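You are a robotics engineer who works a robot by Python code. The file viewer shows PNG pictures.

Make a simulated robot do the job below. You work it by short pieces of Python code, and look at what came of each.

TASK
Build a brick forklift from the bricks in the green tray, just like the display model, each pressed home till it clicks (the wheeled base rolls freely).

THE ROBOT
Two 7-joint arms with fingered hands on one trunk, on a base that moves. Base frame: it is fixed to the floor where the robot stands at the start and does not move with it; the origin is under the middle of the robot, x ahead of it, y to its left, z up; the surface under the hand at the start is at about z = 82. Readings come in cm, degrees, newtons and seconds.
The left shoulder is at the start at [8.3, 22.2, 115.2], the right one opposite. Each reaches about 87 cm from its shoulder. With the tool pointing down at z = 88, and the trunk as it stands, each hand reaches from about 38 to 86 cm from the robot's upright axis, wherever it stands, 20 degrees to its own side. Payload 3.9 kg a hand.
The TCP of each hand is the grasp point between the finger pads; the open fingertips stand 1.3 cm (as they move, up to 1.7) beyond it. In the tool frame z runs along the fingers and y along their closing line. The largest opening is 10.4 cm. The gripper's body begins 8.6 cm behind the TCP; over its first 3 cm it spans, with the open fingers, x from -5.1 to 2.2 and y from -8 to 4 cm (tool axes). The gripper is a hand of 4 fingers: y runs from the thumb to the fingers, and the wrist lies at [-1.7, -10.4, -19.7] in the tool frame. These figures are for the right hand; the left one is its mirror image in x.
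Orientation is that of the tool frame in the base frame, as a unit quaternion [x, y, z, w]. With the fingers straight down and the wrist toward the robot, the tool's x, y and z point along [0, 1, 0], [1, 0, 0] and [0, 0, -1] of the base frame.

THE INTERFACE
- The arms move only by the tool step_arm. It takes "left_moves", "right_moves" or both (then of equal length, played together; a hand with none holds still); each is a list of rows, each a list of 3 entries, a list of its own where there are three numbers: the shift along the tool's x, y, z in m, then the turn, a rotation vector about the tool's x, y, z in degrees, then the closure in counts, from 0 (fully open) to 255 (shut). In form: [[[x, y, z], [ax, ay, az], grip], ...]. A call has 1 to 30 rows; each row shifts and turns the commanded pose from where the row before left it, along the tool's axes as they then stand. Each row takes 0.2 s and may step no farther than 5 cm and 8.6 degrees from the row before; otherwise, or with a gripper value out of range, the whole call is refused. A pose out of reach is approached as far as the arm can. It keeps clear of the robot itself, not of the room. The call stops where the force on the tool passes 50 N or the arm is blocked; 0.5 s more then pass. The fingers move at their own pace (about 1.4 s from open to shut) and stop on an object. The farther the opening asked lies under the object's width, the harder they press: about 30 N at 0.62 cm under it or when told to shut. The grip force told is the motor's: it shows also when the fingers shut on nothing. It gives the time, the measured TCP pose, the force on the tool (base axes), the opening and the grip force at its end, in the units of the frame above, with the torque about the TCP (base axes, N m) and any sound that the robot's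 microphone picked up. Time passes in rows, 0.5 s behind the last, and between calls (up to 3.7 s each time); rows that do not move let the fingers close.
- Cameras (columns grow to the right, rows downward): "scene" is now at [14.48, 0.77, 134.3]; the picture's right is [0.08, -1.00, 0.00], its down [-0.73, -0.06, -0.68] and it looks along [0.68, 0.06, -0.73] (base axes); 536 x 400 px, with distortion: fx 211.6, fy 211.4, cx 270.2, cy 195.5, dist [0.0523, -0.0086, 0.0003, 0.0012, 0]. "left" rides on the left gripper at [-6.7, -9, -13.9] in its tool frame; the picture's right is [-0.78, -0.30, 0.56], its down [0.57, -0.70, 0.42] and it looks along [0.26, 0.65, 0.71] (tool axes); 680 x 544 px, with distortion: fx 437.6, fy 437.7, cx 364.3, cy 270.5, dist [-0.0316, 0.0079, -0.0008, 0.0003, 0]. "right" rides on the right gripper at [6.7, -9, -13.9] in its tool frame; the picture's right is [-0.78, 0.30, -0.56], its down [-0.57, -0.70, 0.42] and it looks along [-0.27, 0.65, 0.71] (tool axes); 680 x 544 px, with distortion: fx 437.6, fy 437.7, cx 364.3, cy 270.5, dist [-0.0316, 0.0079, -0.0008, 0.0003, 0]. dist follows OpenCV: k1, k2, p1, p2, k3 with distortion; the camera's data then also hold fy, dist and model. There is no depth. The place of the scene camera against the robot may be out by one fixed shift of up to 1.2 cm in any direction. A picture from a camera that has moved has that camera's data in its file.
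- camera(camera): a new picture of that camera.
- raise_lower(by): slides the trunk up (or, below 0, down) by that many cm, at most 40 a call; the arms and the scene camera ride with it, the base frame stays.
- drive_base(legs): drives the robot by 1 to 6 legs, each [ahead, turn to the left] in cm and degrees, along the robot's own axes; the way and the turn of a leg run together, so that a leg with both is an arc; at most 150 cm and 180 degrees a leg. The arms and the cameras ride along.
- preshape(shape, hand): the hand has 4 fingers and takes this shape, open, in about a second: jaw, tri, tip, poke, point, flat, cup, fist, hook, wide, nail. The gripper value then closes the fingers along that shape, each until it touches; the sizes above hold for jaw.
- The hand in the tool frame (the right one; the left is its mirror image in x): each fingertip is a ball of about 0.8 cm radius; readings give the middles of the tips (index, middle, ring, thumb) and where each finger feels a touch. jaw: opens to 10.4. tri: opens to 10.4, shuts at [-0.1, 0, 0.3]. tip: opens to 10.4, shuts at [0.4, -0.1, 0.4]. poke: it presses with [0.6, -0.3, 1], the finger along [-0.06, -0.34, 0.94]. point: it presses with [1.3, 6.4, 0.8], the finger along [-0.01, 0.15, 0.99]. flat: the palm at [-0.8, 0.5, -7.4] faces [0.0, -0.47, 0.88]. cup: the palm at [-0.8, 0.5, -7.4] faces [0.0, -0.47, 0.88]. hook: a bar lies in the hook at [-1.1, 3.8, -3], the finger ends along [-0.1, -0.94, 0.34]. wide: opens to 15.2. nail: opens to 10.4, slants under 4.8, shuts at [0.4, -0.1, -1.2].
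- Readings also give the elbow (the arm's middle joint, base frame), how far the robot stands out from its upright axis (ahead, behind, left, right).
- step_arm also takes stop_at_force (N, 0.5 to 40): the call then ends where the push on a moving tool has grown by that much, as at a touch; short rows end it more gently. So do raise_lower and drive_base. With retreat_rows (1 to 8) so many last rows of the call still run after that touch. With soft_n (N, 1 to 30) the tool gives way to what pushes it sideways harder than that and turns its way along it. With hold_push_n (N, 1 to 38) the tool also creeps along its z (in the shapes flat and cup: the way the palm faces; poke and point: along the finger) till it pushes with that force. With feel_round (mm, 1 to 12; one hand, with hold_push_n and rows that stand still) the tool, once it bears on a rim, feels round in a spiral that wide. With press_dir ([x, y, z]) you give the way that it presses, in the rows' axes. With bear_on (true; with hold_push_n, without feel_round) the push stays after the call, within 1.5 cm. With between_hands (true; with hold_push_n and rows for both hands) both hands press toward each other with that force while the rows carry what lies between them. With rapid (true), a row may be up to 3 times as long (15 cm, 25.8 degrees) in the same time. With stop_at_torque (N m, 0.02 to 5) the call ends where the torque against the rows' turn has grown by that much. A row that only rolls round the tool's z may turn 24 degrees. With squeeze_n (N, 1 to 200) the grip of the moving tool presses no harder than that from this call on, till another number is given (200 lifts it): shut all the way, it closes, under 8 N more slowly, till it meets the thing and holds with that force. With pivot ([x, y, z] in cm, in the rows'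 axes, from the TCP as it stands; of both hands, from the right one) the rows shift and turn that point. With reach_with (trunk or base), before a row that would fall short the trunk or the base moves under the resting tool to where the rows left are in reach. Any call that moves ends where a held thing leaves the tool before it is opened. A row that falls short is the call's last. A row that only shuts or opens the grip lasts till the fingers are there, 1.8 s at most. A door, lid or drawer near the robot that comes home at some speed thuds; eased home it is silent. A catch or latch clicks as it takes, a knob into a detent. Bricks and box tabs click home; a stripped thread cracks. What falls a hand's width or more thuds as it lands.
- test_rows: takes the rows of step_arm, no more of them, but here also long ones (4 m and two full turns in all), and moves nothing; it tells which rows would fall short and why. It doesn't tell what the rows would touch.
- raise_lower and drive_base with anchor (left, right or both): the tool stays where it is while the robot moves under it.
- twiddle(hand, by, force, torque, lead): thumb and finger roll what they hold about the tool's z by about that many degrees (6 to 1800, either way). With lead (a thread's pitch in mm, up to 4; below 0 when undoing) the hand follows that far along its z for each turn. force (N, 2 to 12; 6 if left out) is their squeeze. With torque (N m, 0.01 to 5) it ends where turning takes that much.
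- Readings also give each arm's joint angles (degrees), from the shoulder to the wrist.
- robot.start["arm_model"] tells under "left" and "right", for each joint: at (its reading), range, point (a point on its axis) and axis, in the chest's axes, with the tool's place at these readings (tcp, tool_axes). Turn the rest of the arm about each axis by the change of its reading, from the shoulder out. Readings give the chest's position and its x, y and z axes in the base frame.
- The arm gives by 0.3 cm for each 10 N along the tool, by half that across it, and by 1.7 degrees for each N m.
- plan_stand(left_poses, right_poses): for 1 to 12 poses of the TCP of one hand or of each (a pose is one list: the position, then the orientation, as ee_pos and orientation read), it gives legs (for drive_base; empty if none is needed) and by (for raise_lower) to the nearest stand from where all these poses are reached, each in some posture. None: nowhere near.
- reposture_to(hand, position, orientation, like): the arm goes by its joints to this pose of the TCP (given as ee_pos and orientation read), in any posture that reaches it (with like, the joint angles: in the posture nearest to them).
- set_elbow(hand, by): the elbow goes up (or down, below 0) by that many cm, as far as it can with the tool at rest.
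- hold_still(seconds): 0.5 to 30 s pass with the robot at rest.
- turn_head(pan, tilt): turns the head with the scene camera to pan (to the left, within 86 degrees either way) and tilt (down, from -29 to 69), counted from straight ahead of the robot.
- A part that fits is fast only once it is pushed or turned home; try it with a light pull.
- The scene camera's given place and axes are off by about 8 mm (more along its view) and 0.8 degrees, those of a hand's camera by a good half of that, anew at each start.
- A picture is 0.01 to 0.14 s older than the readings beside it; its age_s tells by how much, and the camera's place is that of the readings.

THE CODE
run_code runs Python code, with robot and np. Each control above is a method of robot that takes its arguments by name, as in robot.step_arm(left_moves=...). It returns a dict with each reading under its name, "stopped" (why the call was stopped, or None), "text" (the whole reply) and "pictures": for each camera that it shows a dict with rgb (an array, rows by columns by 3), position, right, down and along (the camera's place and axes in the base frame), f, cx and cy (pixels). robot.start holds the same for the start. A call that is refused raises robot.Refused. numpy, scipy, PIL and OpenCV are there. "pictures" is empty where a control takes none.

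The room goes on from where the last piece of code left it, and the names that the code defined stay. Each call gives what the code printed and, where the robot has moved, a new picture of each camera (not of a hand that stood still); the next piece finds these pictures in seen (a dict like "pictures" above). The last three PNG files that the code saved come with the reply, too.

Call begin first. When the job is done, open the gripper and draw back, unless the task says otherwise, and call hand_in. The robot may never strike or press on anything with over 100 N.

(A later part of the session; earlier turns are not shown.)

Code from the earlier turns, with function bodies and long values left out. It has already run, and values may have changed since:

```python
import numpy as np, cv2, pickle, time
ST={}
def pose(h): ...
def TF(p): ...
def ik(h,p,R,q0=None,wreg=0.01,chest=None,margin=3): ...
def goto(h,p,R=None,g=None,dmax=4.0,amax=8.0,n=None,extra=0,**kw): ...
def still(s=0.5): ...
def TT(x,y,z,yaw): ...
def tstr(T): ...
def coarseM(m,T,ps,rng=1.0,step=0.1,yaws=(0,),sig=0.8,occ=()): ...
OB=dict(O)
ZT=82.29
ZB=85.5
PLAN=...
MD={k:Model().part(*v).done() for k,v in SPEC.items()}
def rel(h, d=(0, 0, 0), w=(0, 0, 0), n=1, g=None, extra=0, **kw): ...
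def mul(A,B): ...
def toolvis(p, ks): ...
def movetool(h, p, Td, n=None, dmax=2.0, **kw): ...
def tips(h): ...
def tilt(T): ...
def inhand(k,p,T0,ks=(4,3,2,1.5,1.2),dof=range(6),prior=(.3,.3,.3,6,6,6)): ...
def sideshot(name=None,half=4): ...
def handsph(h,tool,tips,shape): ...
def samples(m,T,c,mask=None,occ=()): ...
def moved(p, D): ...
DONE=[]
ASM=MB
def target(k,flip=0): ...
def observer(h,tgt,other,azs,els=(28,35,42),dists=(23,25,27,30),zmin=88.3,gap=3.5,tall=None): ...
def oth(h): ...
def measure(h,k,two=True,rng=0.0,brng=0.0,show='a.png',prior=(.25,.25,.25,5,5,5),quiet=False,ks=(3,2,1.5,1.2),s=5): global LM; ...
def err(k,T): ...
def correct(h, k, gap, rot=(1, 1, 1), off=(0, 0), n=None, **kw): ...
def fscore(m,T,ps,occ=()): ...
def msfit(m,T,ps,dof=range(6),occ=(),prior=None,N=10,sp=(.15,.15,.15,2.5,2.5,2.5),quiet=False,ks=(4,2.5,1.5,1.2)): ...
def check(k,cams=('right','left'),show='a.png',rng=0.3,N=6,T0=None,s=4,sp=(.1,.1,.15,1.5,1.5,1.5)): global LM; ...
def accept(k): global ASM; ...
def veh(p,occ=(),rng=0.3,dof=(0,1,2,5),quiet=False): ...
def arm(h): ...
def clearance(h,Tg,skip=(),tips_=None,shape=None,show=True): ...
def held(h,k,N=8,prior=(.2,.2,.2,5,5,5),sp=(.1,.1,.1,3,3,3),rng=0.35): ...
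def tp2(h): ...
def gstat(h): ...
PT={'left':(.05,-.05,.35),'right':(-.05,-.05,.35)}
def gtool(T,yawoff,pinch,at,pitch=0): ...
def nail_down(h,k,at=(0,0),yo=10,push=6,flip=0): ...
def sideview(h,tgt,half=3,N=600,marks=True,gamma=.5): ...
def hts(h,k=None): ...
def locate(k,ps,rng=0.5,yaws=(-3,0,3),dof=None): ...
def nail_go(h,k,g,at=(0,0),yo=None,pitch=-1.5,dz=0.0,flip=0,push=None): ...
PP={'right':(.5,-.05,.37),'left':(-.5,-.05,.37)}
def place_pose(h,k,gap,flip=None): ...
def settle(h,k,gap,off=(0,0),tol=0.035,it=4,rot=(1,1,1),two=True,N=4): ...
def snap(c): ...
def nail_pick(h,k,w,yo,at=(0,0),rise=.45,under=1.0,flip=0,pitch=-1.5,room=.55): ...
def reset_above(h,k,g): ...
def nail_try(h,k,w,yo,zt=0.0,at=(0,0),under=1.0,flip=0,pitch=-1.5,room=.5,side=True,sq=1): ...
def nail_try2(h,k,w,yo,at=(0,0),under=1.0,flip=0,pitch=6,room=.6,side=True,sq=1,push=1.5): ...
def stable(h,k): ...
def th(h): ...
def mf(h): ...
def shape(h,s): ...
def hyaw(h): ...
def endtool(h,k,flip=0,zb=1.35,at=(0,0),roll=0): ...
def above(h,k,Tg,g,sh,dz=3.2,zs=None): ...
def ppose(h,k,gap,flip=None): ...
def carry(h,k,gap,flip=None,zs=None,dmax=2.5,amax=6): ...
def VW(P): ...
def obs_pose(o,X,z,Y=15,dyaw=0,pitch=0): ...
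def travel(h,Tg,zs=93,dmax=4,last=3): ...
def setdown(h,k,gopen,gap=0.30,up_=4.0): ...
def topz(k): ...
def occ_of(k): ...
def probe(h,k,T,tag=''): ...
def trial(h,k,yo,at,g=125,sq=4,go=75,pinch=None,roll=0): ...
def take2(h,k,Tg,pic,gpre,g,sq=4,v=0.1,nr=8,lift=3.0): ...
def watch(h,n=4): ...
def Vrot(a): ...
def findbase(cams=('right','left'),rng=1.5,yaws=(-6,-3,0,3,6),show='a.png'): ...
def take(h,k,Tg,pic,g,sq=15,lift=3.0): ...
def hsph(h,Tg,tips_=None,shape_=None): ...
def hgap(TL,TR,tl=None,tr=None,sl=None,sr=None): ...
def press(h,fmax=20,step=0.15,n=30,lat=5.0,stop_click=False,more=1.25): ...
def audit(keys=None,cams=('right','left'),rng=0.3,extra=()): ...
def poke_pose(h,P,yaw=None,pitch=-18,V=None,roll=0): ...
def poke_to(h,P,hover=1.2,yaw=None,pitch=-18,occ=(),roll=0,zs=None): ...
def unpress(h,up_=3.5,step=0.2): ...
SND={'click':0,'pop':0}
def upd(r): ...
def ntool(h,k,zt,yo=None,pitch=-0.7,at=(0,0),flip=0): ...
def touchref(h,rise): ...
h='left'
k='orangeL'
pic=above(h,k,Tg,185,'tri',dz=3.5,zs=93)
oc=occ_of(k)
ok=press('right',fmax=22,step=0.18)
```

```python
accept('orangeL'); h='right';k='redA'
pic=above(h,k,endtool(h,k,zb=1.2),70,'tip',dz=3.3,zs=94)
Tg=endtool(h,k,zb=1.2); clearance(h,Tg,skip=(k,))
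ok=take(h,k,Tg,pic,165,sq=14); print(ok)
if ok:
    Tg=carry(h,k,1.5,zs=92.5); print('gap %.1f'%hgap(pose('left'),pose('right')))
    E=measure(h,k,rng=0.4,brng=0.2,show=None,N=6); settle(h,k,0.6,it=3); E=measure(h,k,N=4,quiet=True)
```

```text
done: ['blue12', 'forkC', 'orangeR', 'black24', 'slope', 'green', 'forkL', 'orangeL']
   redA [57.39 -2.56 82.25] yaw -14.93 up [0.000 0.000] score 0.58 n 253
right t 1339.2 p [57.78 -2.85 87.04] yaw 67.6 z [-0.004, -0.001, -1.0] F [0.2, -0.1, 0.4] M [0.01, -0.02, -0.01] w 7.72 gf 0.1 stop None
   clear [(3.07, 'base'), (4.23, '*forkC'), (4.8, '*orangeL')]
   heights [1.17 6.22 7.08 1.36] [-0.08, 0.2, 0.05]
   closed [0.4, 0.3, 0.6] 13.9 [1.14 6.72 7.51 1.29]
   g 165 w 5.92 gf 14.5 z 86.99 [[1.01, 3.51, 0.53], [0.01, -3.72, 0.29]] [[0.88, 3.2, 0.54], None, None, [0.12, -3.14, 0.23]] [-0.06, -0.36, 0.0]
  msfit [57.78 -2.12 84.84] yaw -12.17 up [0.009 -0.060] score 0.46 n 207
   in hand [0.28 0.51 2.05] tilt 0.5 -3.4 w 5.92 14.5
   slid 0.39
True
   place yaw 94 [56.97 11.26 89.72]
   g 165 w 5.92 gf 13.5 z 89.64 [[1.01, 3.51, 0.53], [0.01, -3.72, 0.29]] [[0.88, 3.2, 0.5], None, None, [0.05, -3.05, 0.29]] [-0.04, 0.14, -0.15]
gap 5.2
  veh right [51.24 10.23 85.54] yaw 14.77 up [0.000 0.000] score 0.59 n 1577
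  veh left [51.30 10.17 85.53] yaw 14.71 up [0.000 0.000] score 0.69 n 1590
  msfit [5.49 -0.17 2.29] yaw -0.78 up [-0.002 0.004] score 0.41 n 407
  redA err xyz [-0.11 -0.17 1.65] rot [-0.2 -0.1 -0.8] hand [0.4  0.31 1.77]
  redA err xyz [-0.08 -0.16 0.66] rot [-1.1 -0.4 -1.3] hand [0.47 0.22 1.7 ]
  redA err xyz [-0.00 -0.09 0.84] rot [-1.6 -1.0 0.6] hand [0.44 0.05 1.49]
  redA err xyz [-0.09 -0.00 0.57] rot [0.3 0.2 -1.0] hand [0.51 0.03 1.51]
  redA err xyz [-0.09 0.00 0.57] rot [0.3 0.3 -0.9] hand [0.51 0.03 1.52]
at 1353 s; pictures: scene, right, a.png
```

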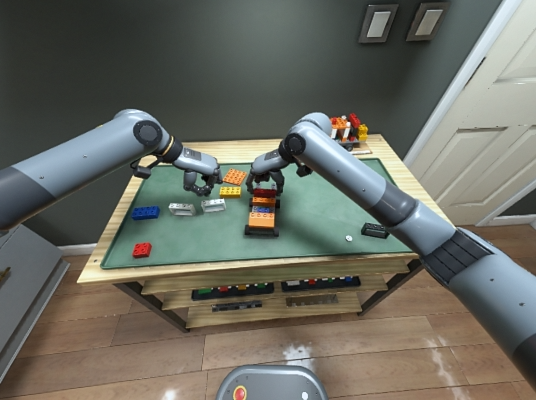

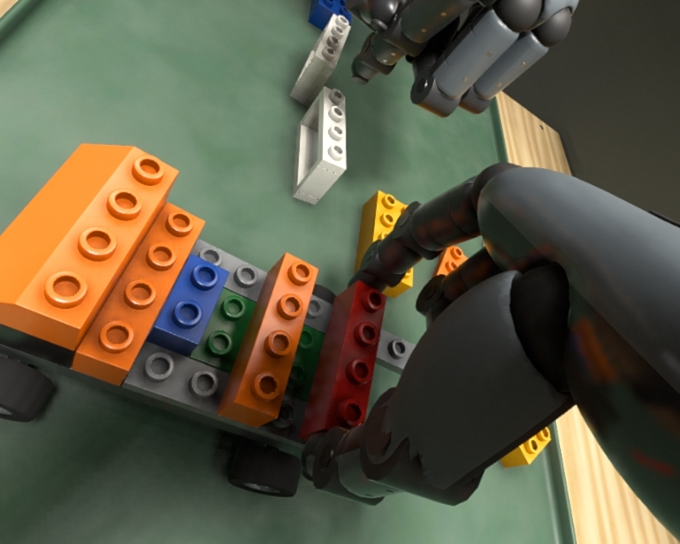

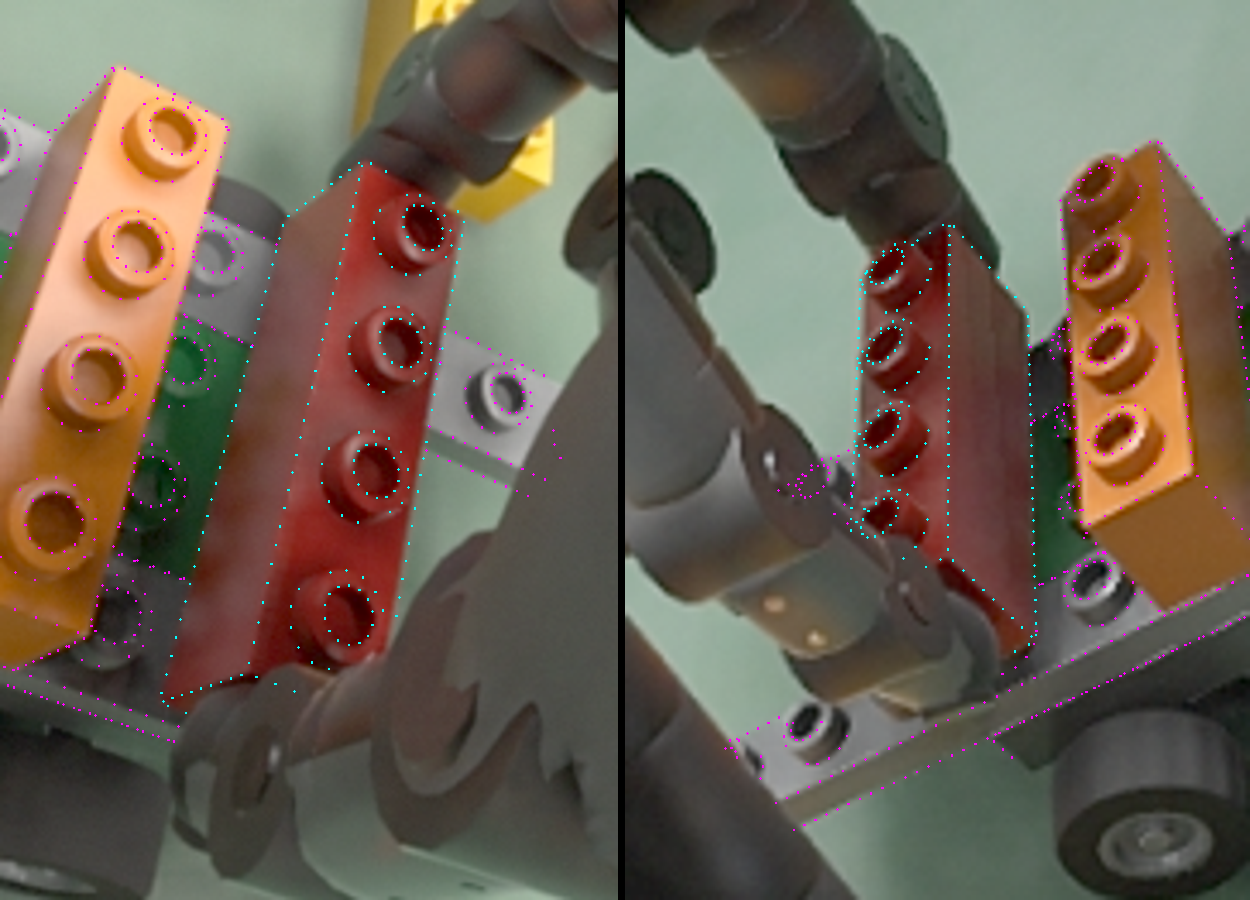

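```python
settle(h,k,0.58,it=2)
setdown(h,k,72,gap=0.40)
oc=occ_of(k); Tk=LM['T']; rel(h,d=(0,0,1.5),n=1); shape('right','poke')
top=Tk[0]+Tk[1]@[0,0,1.92]; print('top',top)
print('gap %.1f'%hgap(poke_pose('left',(-4,0,4.2)),poke_pose('right',(5.6,0,2.9))))
```

```text
redA err xyz [0.11 -0.05 0.54] rot [-0.3 -0.5 0.8] hand [0.43 0.05 1.52]
  redA err xyz [-0.06 -0.02 0.60] rot [-0.3 0.3 -0.6] hand [0.48 0.04 1.51]
   g 165 w 5.92 gf 13.4 z 88.2 [[1.01, 3.51, 0.53], [0.01, -3.65, 0.31]] [[0.91, 3.1, 0.53], None, None, [0.06, -3.22, 0.26]] [0.57, -0.18, 0.06]
  redA err xyz [0.02 -0.00 0.40] rot [0.1 -0.2 0.0] hand [0.46 0.04 1.51]
  veh right [51.31 10.17 85.53] yaw 14.76 up [0.000 0.000] score 0.63 n 1699
  veh left [51.31 10.18 85.54] yaw 14.82 up [0.000 0.000] score 0.69 n 1551
  msfit [5.61 0.01 1.02] yaw 0.10 up [0.001 -0.006] score 0.64 n 503
  redA err xyz [0.01 0.01 0.38] rot [0.4 0.1 0.1]
top [5.61 0.   2.94]
gap 2.0
at 1363 s; pictures: scene, right, a.png
```

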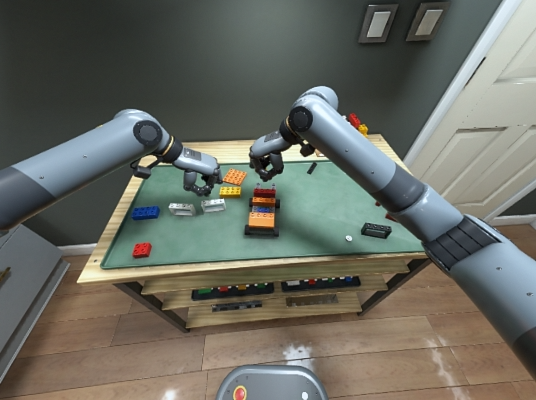

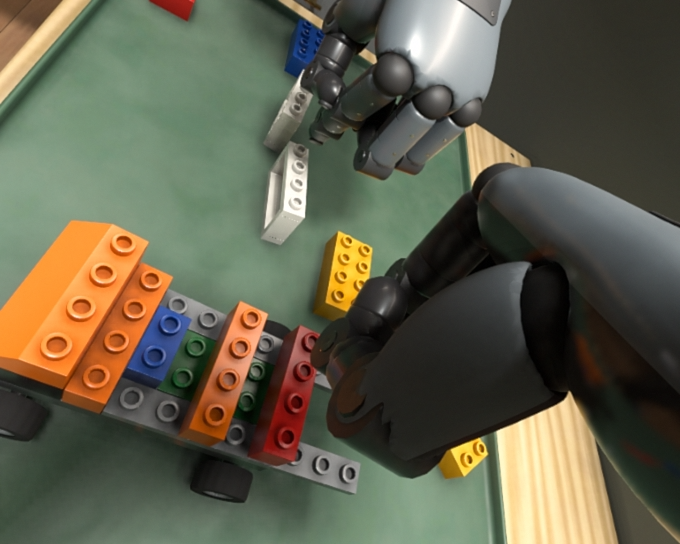

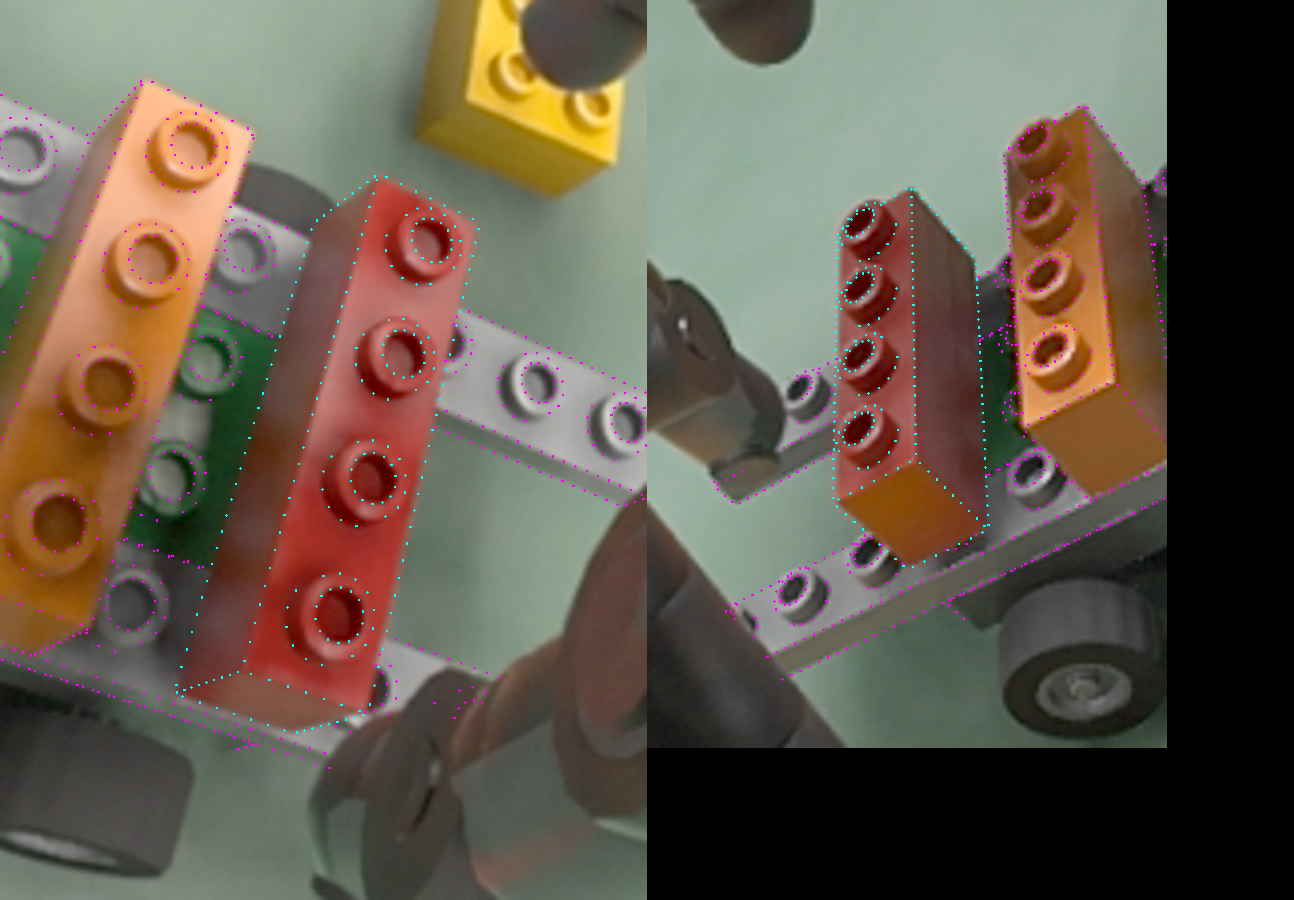

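```python
def hold(h,P,f=6,occ=(),zs=None,**kw):
    poke_to(h,P,occ=occ,zs=zs,**kw); press(h,fmax=f,step=0.12)
Tq=poke_pose('right',(5.8,-0.5,4.6)); goto('right',Tq[0],Tq[1],dmax=2)
Tq=poke_pose('left',(-4,7,6)); goto('left',Tq[0],Tq[1],dmax=3)
hold('left',(-4,1.6,4.2),f=5,occ=oc)
poke_to('right',(5.6,0,topz(k)+0.38+0.35),occ=oc)
ok=press('right',fmax=22,step=0.18); print(ST['left_mean force']); unpress('right',2.5); unpress('left',2.0)
Tq=obs_pose('left',3,6,Y=14,dyaw=18); goto('left',Tq[0],Tq[1],dmax=3); still(0.5)
check(k,T0=target(k)); print(SND)
```

```text
veh left [51.31 10.23 85.46] yaw 14.82 up [0.000 0.000] score 0.67 n 824
left t 1369.1 p [47.93 10.16 90.92] yaw -64.9 z [0.129, -0.281, -0.951] F [-0.4, 1.0, 0.2] M [-0.02, 0.02, -0.01] w 0.0 gf 0.1 stop None
   press 90.96:0.5 90.77:1.0 90.75:2.2 90.68:4.4 90.75:6.1
  veh right [51.26 10.14 85.48] yaw 14.84 up [0.000 0.000] score 0.59 n 1386
right t 1378.3 p [57.22 12.57 90.11] yaw 94.7 z [-0.02, 0.304, -0.953] F [-1.2, -0.5, -0.5] M [-0.01, 0.02, -0.01] w 0.0 gf 0.1 stop None
   press 89.93:-0.2 89.88:2.6 89.71:2.2 89.59:4.6(-0.3,2.2) 89.51:6.3(-1.1,3.0) 89.53:7.4(-1.0,2.8) 89.50:10.4 89.49:12.3 89.40:15.4 89.38:18.8(0.4,-2.7) 89.44:20.0(0.2,-2.4) 89.43:23.3(0.4,-3.0)
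[-0.97, 1.71, 3.94]
   unload 20.4 17.1 14.4 11.0 8.0 6.8 3.9 2.3 0.3
   unload 3.9 1.5 0.3
  veh right [51.26 10.25 85.48] yaw 15.00 up [0.000 0.000] score 0.63 n 1455
  veh left [51.34 10.22 85.51] yaw 15.12 up [0.000 0.000] score 0.71 n 1567
  msfit [5.63 -0.00 0.80] yaw 0.04 up [-0.013 0.046] score 0.62 n 501
  redA err xyz [0.03 -0.00 0.16] rot [-2.6 -0.7 0.0]
{'click': 10, 'pop': 2}
at 1406 s; pictures: scene, right, left, a.png
```

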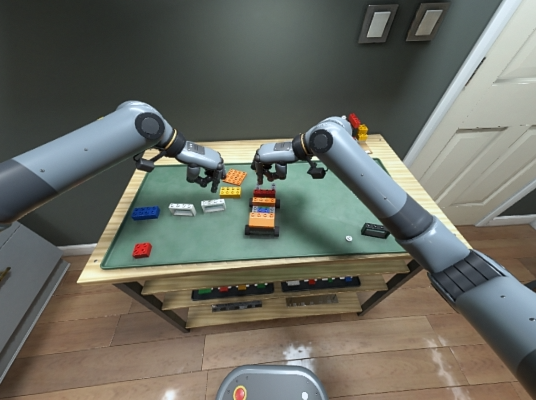

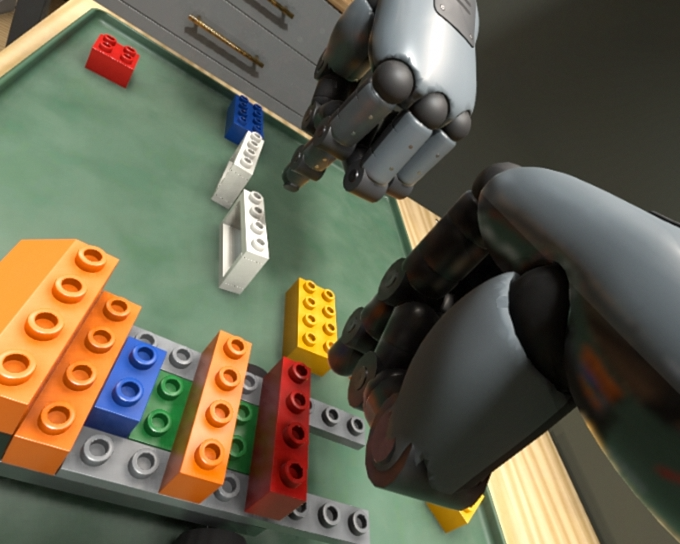

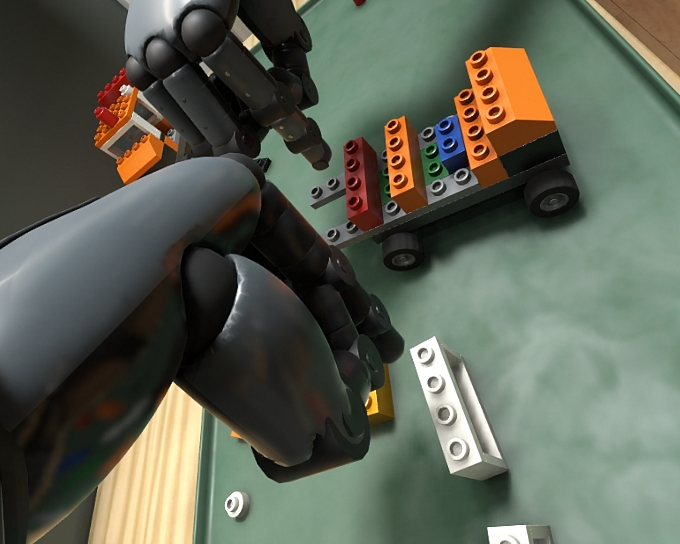

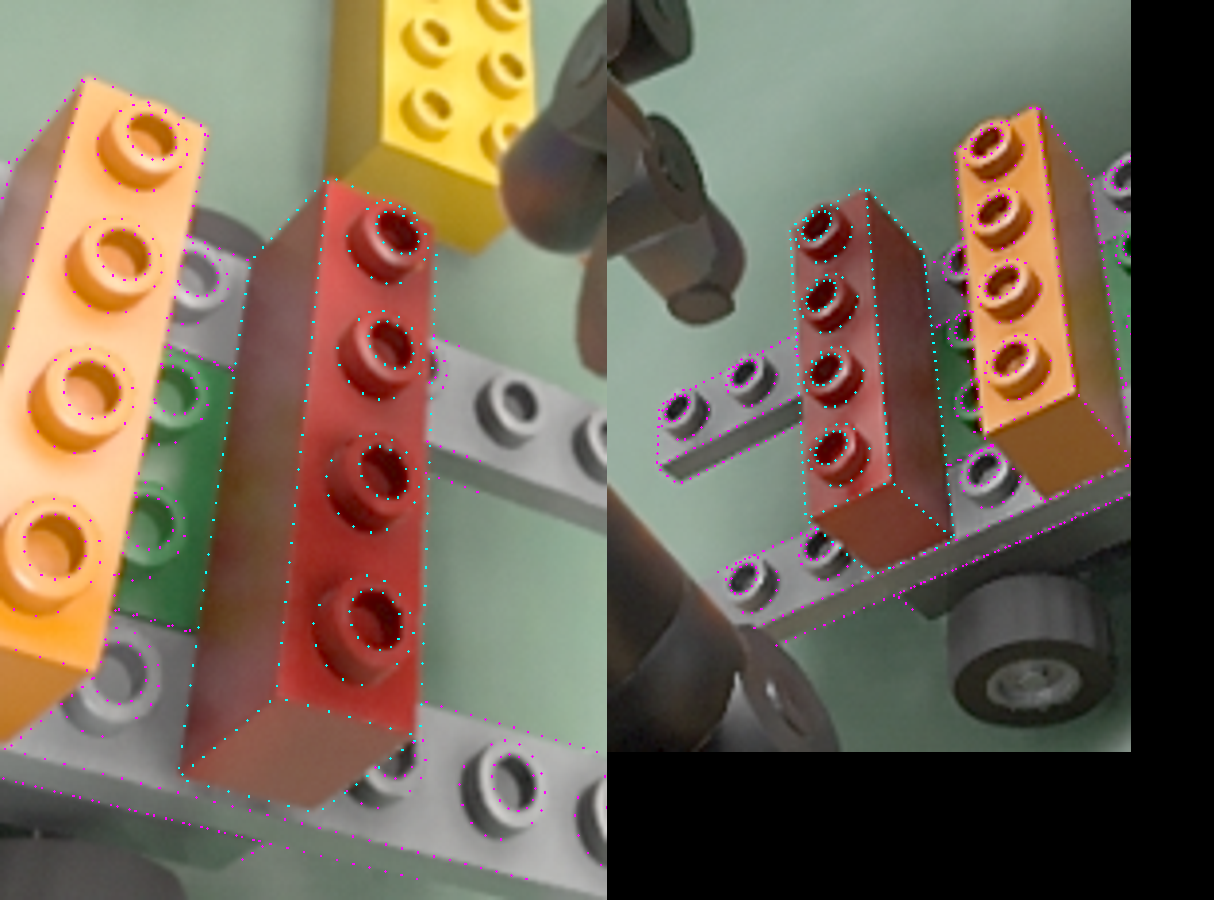

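```python
oc=occ_of(k)
Tq=poke_pose('right',(5.8,-1.8,4.6)); goto('right',Tq[0],Tq[1],dmax=2)
Tq=poke_pose('left',(-4,7,6)); goto('left',Tq[0],Tq[1],dmax=3)
hold('left',(-4,1.6,4.2),f=5,occ=oc)
poke_to('right',(5.6,-1.6,topz(k)+0.25+0.35),occ=oc); tips('right')
ok=press('right',fmax=22,step=0.18); print(ST['left_mean force'],ST['last'].get('right_touch')); tips('right')
if ST['last'].get('right_touch'):
    p,R=pose('right'); print('contact',(p+R@np.array(ST['last']['right_touch'][0])-OB['base'][0])@OB['base'][1])
unpress('right',2.5); unpress('left',2.0)
Tq=obs_pose('left',3,6,Y=14,dyaw=18); goto('left',Tq[0],Tq[1],dmax=3); still(0.5)
check(k,T0=target(k)); print(SND)
```

```text
veh left [51.35 10.17 85.58] yaw 15.02 up [0.000 0.000] score 0.69 n 715
left t 1411.7 p [47.8  11.02 90.96] yaw -65.1 z [0.135, -0.27, -0.953] F [0.1, 0.6, -0.1] M [-0.01, -0.01, 0.04] w 0.0 gf 0.1 stop None
   press 90.91:1.4 90.90:3.9 90.93:5.2
  veh right [51.34 10.27 85.49] yaw 15.08 up [0.000 0.000] score 0.62 n 1406
right t 1417.4 p [57.77 10.01 89.93] yaw 95.2 z [-0.026, 0.309, -0.951] F [-0.3, 0.2, -0.2] M [-0.01, 0.01, -0.02] w 0.0 gf 0.1 stop None
   tips [[0.63, 0.06, 0.31], [-1.06, -0.28, -4.58], [-3.0, -0.69, -5.45], [0.72, -0.44, -3.99]]
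   >> ['heard: click']
   press 89.81:0.8 89.77:4.9 89.76:6.2 89.52:7.2(0.6,-1.7) 89.40:8.5(0.3,-2.0) 89.39:10.4(-0.0,-1.7) 89.36:12.7(-0.3,-2.1) 89.31:15.9(-0.1,-3.0) 89.37:18.4(0.3,-3.8) 89.37:20.5(-0.2,-4.8) CLICK 89.35:22.6(0.7,-4.4)
[0.44, 0.89, 2.37] [[0.63, 0.1, 0.8], None, None, None]
   tips [[0.72, 0.18, 0.37], [-1.06, -0.28, -4.58], [-3.0, -0.69, -5.45], [0.64, -0.28, -3.92]]
contact [ 5.63 -1.66  3.12]
   unload 20.7 16.2 13.8 11.3 8.1 6.0 3.5 1.7 0.0
   unload 1.5 -0.0
  veh right [51.43 10.28 85.51] yaw 15.38 up [0.000 0.000] score 0.66 n 1477
  veh left [51.38 10.16 85.48] yaw 15.33 up [0.000 0.000] score 0.72 n 1562
  msfit [5.63 0.01 0.65] yaw -0.04 up [-0.016 -0.001] score 0.71 n 461
  redA err xyz [0.03 0.01 0.01] rot [0.1 -0.9 -0.0]
{'click': 11, 'pop': 2}
at 1444 s; pictures: scene, right, a.png
```

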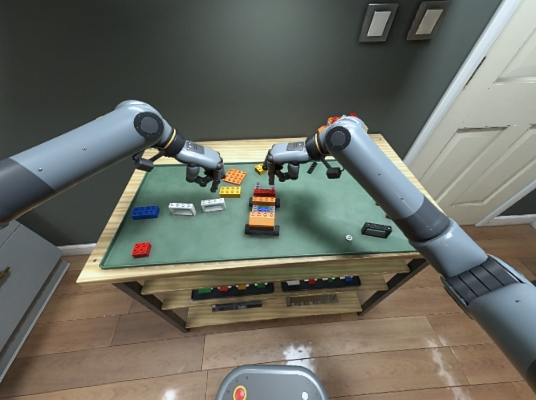

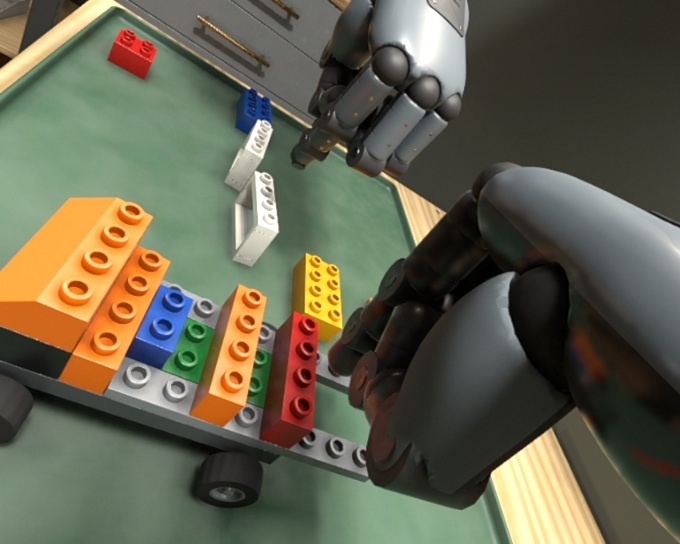

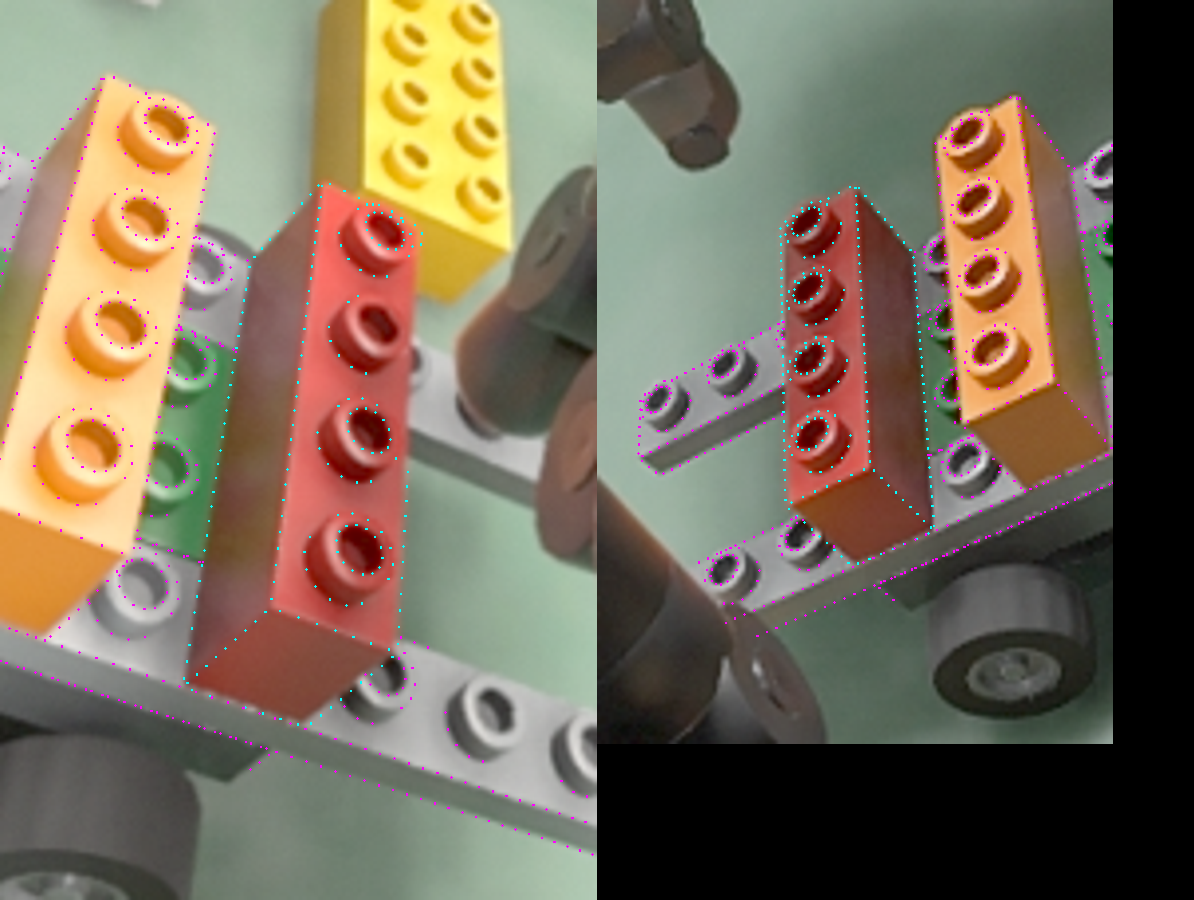

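```python
accept('redA')
def poke_to(h,P,hover=1.2,yaw=None,pitch=-18,occ=(),roll=0,zs=None):
    if ST[h+'_shape']!='poke': shape(h,'poke')
    P=np.asarray(P,float); Tg=poke_pose(h,P+[0,0,hover],yaw=yaw,pitch=pitch,roll=roll)
    p,R=pose(h); z=max(Tg[0][2]+0.5,zs or 0)
    if p[2]<z: rel(h,d=(0,0,z+0.3-p[2]),n=2); p,R=pose(h)
    goto(h,np.r_[Tg[0][:2],p[2]],Tg[1],dmax=3); goto(h,Tg[0],Tg[1],dmax=1.5); still(0.5)
    pic=snap(h); V=veh(pic,occ=occ,rng=0.3,quiet=True); V=(np.r_[V[0][:2],ZB],V[1])
    for dz in (0.45,0.15):
        Td=poke_pose(h,P+[0,0,dz],yaw=yaw,pitch=pitch,V=V,roll=roll); movetool(h,pic,Td,dmax=0.6,stop_at_force=4); still(0.5)
        pic=snap(h); t,R=pic['tool']; tp=(t+R@np.array(ST[h+'_fingertips'][0])-V[0])@V[1]-[0,0,0.8]
    print('   tip at',tp.round(2),'F',ST[h+'_mean force'])
h='left';k='yellow22'
travel('right',obs_pose('right',3,7,Y=13,dyaw=-15),zs=93)
print(tstr(OB[k]),tstr(OB['yellow24']))
Tg=gtool(OB[k],0+7.5,PP[h],(0,0,1.45)); print(ik(h,*Tg))
pic=above(h,k,Tg,145,'tip',dz=3.3,zs=94)
Tg=gtool(OB[k],7.5,PP[h],(0,0,1.45)); clearance(h,Tg,skip=(k,))
```

```text
done: ['blue12', 'forkC', 'orangeR', 'black24', 'slope', 'green', 'forkL', 'orangeL', 'redA']
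[70.73 18.05 82.28] yaw -32.19 up [0.000 -0.000] [57.10 23.48 82.28] yaw 18.92 up [0.000 0.000]
(array([ 61.56,  30.87, -55.28,  66.3 ,  66.68, -52.47,  -0.64]), np.float64(0.035921011358517524))
   yellow22 [70.70 17.93 82.27] yaw -31.98 up [0.000 0.000] score 0.80 n 210
left t 1454.4 p [70.82 18.43 87.51] yaw -24.9 z [0.003, -0.008, -1.0] F [0.1, 0.2, -0.4] M [-0.04, 0.02, -0.03] w 4.38 gf 0.0 stop None
   clear [(1.76, 'rim'), (1.87, 'roof'), (5.81, '*forkL')]
at 1454 s; pictures: scene, right, left, a.png
```

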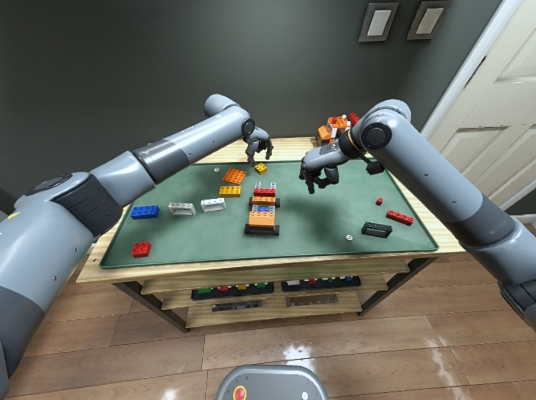

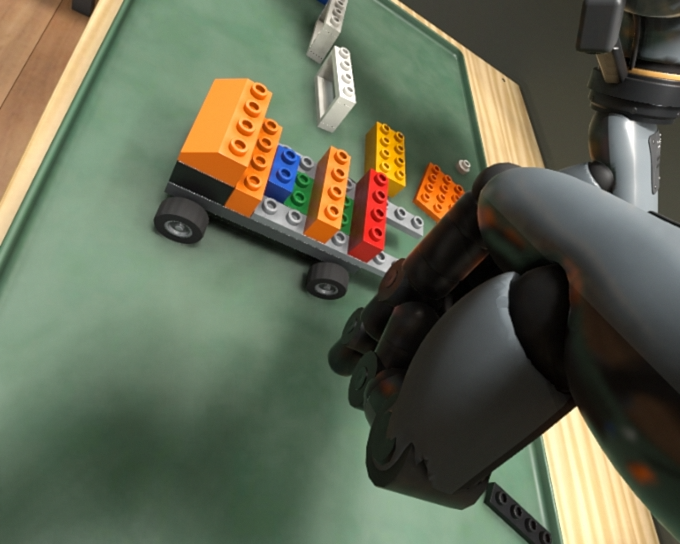

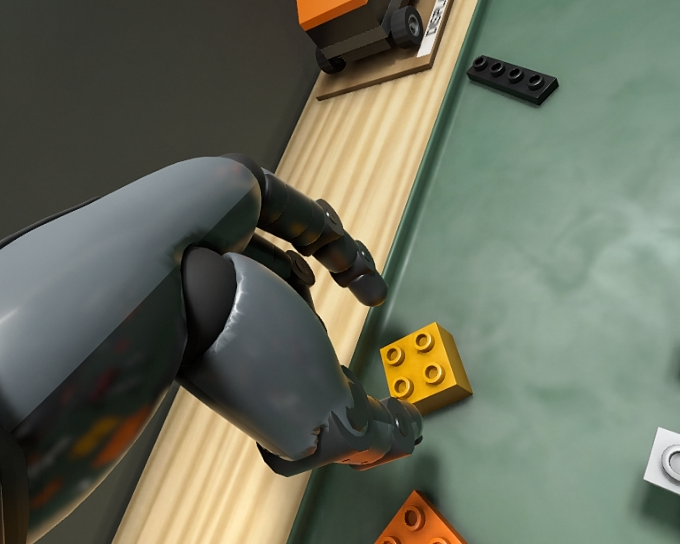

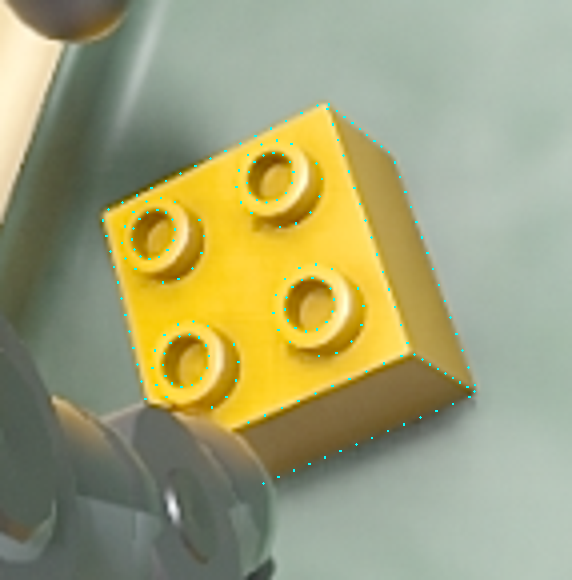

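```python
ok=take(h,k,Tg,pic,235,sq=14,lift=3); print(ok)
SAVE=None
def bench(kb,top):
    # work on a loose part kb as if it were the base
    global SAVE,ASM,ZB
    SAVE=dict(base=OB['base'],ASM=ASM,ZB=ZB,PLAN=dict(PLAN),kb=kb,DONE=list(DONE))
    OB['base']=OB[kb]; ASM=MD[kb]; ZB=ZT; PLAN.update(top); DONE.clear()
def unbench():
    global SAVE,ASM,ZB
    OB[SAVE['kb']]=OB['base']; OB['base']=SAVE['base']; ASM=SAVE['ASM']; ZB=SAVE['ZB']; PLAN.update(SAVE['PLAN']); DONE.extend(SAVE['DONE']); SAVE=None
if ok:
    bench('yellow24',{'yellow22':(0,0,3,0)})
    Tg=carry(h,k,1.5,zs=89.5)
    To=obs_pose('right',1,9.5,Y=15,dyaw=-15); print('gap %.1f'%hgap(pose('left'),To),TF(To[0]))
    travel('right',To,zs=93); still(0.5)
    E=measure(h,k,rng=0.5,brng=0.3)
```

```text
heights [1.28 6.35 7.28 1.56] [0.1, 0.23, 0.4]
   closed [0.3, -0.1, -0.1] 13.9 [1.49 6.96 7.87 1.6 ]
   g 235 w 2.43 gf 14.2 z 87.03 [[-0.77, 1.73, 0.37], [0.1, -2.26, 0.34]] [[-0.66, 1.34, 0.46], None, None, [-0.02, -1.75, 0.28]] [-0.03, 0.18, -0.1]
  msfit [70.69 18.10 85.28] yaw -35.31 up [-0.015 -0.005] score 0.80 n 161
   in hand [-0.39 -0.1   1.78] tilt -0.9 -0.3 w 2.43 14.2
   slid -0.08
True
   place yaw -60 [57.52 23.58 87.47]
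   g 235 w 2.42 gf 14.0 z 87.47 [[-0.77, 1.73, 0.37], [-0.03, -2.34, 0.28]] [[-0.8, 1.46, 0.41], None, None, [-0.05, -1.62, 0.34]] [0.02, 0.24, -0.1]
gap 7.0 [ 62.34 -12.81  91.78]
  veh left [57.11 23.39 82.17] yaw 19.01 up [0.000 0.000] score 0.73 n 203
  veh right [57.03 23.57 82.15] yaw 18.86 up [0.000 0.000] score 0.72 n 246
  msfit [0.07 0.03 3.47] yaw -89.11 up [0.009 -0.004] score 0.69 n 301
  yellow22 err xyz [0.07 0.03 1.55] rot [0.2 0.5 0.9] hand [-0.43 -0.11  1.78]
at 1467 s; pictures: scene, right, left, a.png
```

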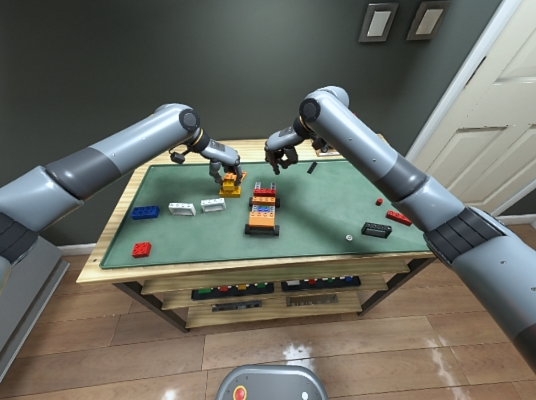

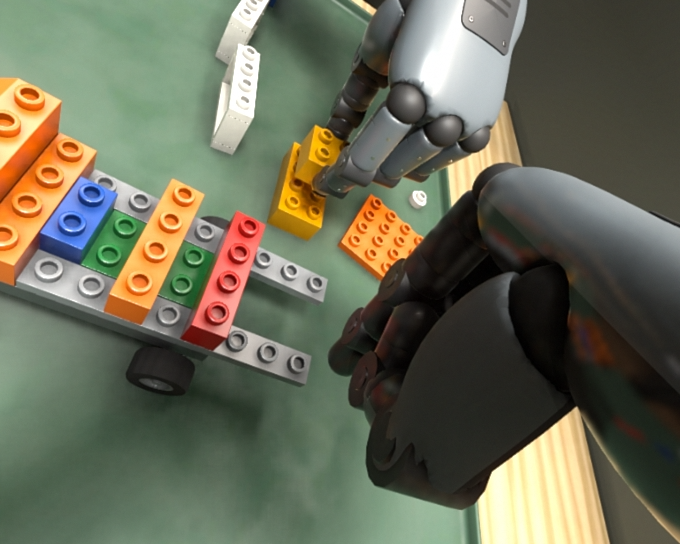

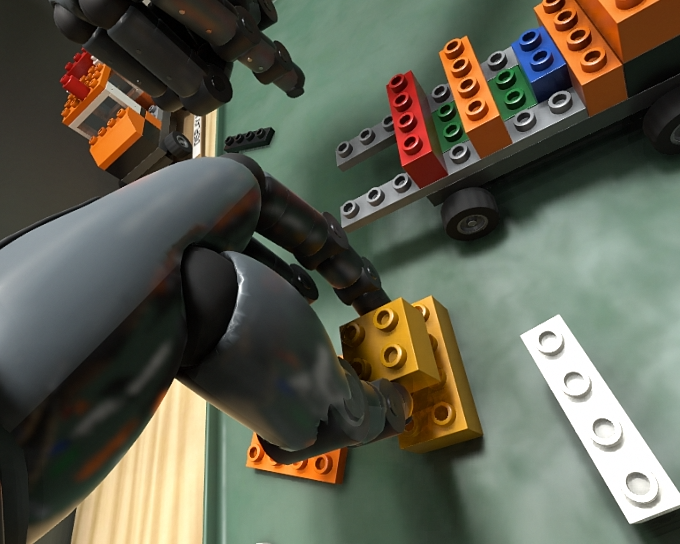

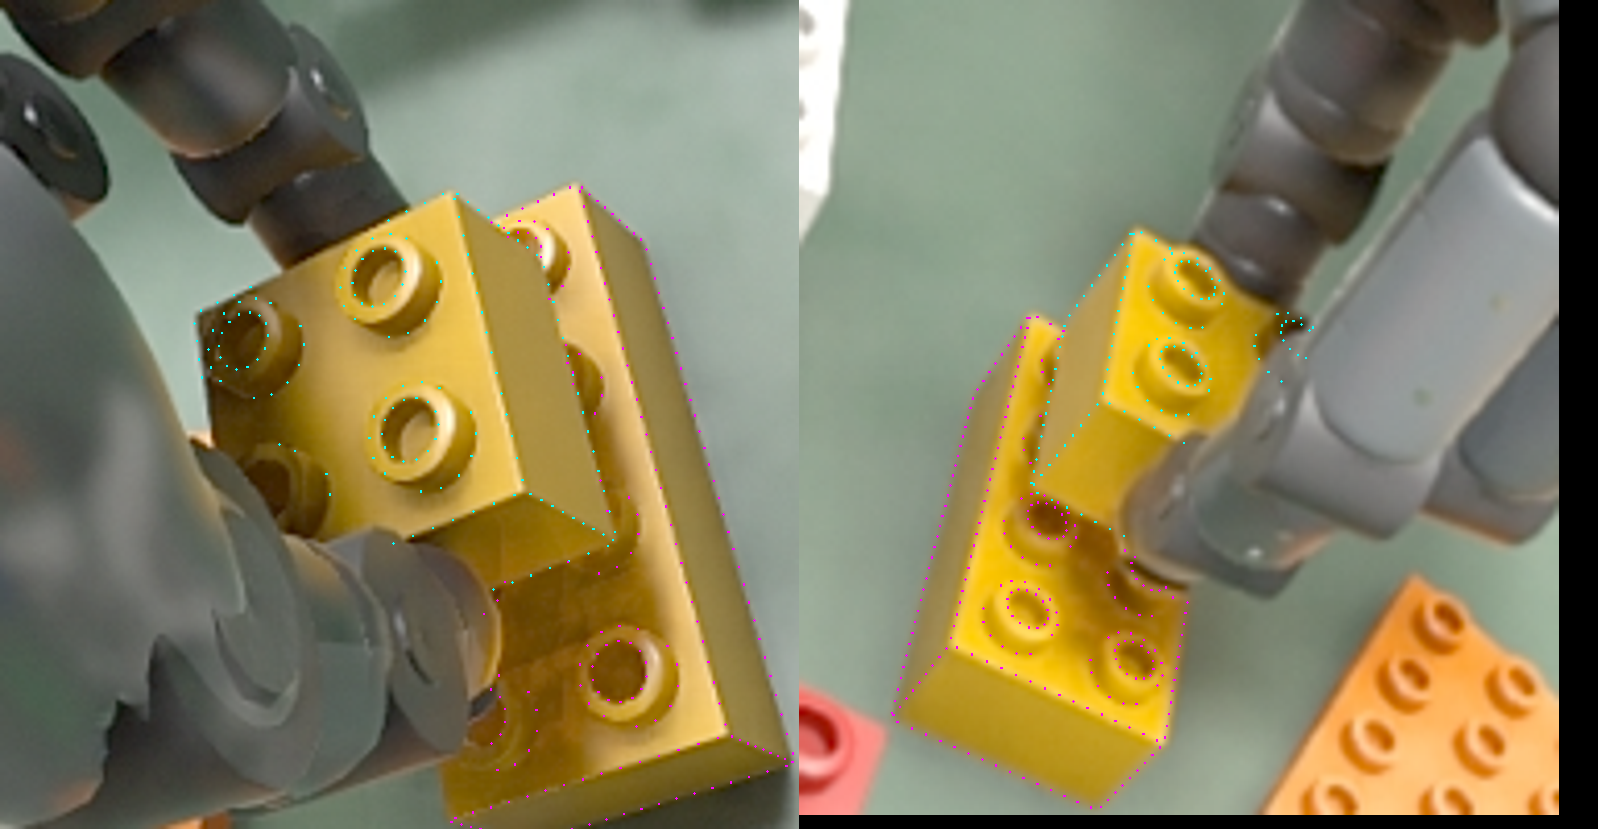

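```python
settle(h,k,0.6,it=3)
setdown(h,k,160,gap=0.40)
E=LM['E']
if np.abs(E[0][:2]).max()<0.1 and abs(E[1][2])<2.5:
    oc=occ_of(k); rel(h,d=(0,0,1.5),n=1)
    poke_to(h,(0,0.1,topz(k)+0.38+0.15),occ=oc)
    ok=press(h,fmax=24,step=0.18); unpress(h); check(k,T0=target(k)); print(SND)
```

```text
yellow22 err xyz [-0.02 0.08 0.68] rot [0.3 -0.1 0.1] hand [-0.43 -0.12  1.74]
  yellow22 err xyz [0.00 -0.03 0.55] rot [-0.2 0.0 0.1] hand [-0.42 -0.12  1.76]
   g 235 w 2.4 gf 14.0 z 86.3 [[-0.77, 1.73, 0.37], [-0.01, -2.3, 0.18]] [[-0.77, 1.34, 0.39], None, None, [-0.17, -1.73, 0.31]] [0.37, -0.07, -0.33]
  yellow22 err xyz [-0.00 0.02 0.43] rot [0.2 0.2 0.4] hand [-0.46 -0.13  1.73]
  veh right [57.05 23.57 82.14] yaw 19.20 up [0.000 0.000] score 0.69 n 195
  veh left [57.09 23.31 82.18] yaw 19.33 up [0.000 0.000] score 0.77 n 228
  msfit [0.00 0.02 2.31] yaw -89.81 up [0.007 -0.008] score 0.66 n 384
  yellow22 err xyz [0.00 0.02 0.39] rot [0.4 0.4 0.2]
   tip at [0.08 0.17 4.48] F [-0.06, 0.07, 0.25]
   press 87.53:1.3 87.52:4.1(-0.7,1.4) 87.36:7.0(-2.3,2.5) 87.46:10.1(-3.4,4.2) 87.46:11.8(-2.5,4.2) 87.37:15.2(-3.9,7.1) SIDE
   unload 12.2 8.6 6.1 2.8 1.6 5.3 2.9 1.6 -0.1
  veh right [57.57 24.38 81.89] yaw 11.57 up [0.000 0.000] score 0.30 n 123
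  veh left [58.61 21.69 82.49] yaw 13.94 up [0.000 0.000] score 0.22 n 206
  msfit [-0.13 -0.02 2.07] yaw -0.58 up [0.024 -0.017] score 0.14 n 445
  yellow22 err xyz [-0.13 -0.02 0.15] rot [1.0 1.4 -0.6]
{'click': 11, 'pop': 2}
at 1499 s; pictures: scene, left, a.png
```

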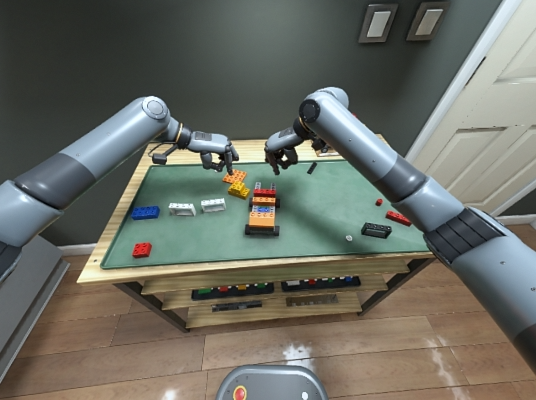

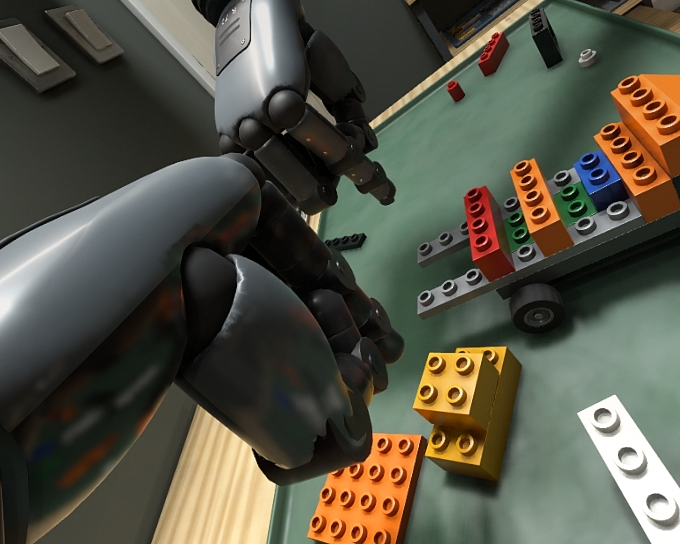

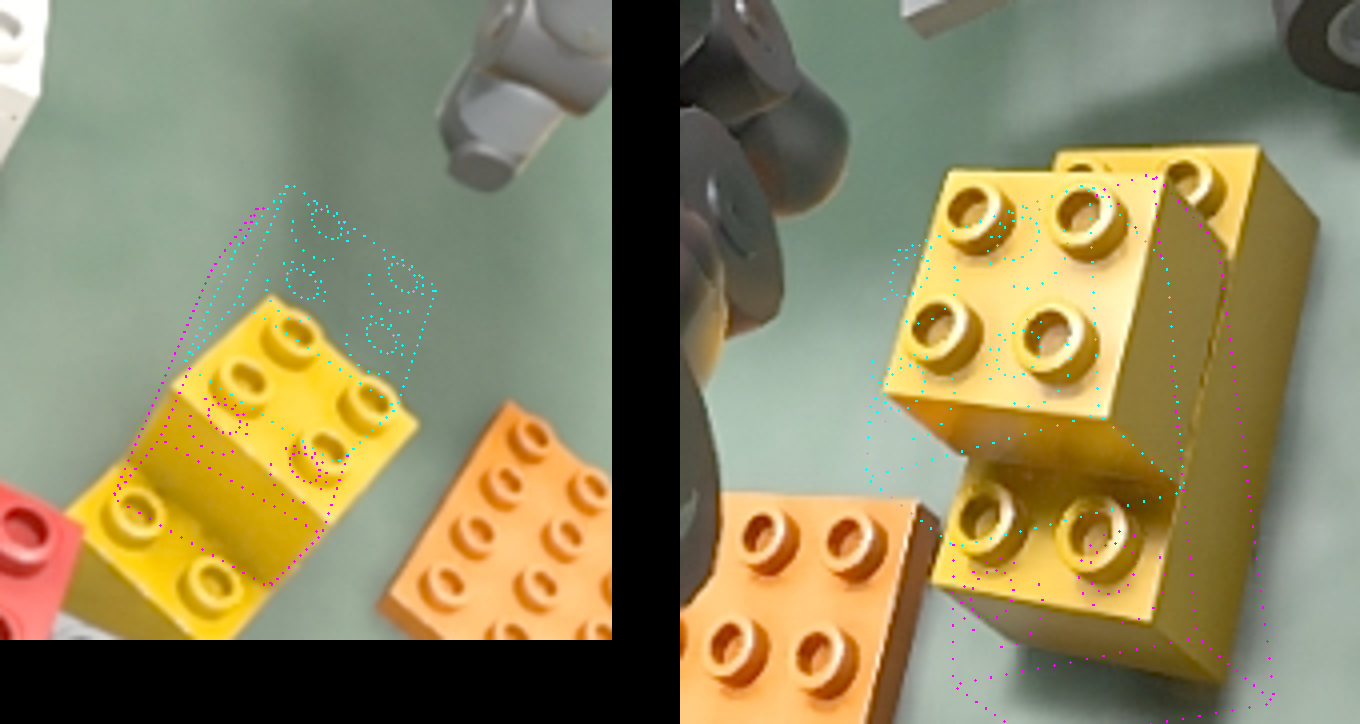

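```python
ps=[snap('left'),snap('right')]
best=None
for yw in (-12,-6,0,6):
    T,s=coarseM(MD['yellow24'],TT(58.3,20.8,ZT,yw),ps,1.8,0.12,yaws=(-2,0,2),occ=[])
    T2=mul(T,target(k)); s2=fscore(MD[k],T2,ps)[0]; print(tstr(T),round(s,1),round(s2,2))
    if best is None or s>best[0]: best=(s,T)
OB['base']=best[1]; check(k,T0=target(k))
```

```text
[58.18 21.04 82.29] yaw -10.00 up [0.000 0.000] 4.3 0.25
[58.18 20.92 82.29] yaw -8.00 up [0.000 0.000] 4.5 0.26
[58.06 21.16 82.29] yaw -2.00 up [0.000 0.000] 4.5 0.27
[57.94 21.04 82.29] yaw 4.00 up [0.000 0.000] 4.1 0.24
  veh right [58.12 21.05 82.27] yaw -5.73 up [0.000 0.000] score 0.67 n 126
  veh left [58.29 20.87 82.32] yaw -5.51 up [0.000 0.000] score 0.73 n 213
  msfit [0.00 0.02 2.08] yaw 0.27 up [-0.060 0.025] score 0.66 n 457
  yellow22 err xyz [0.00 0.02 0.16] rot [-1.4 -3.4 0.2]
at 1499 s; pictures: a.png
```

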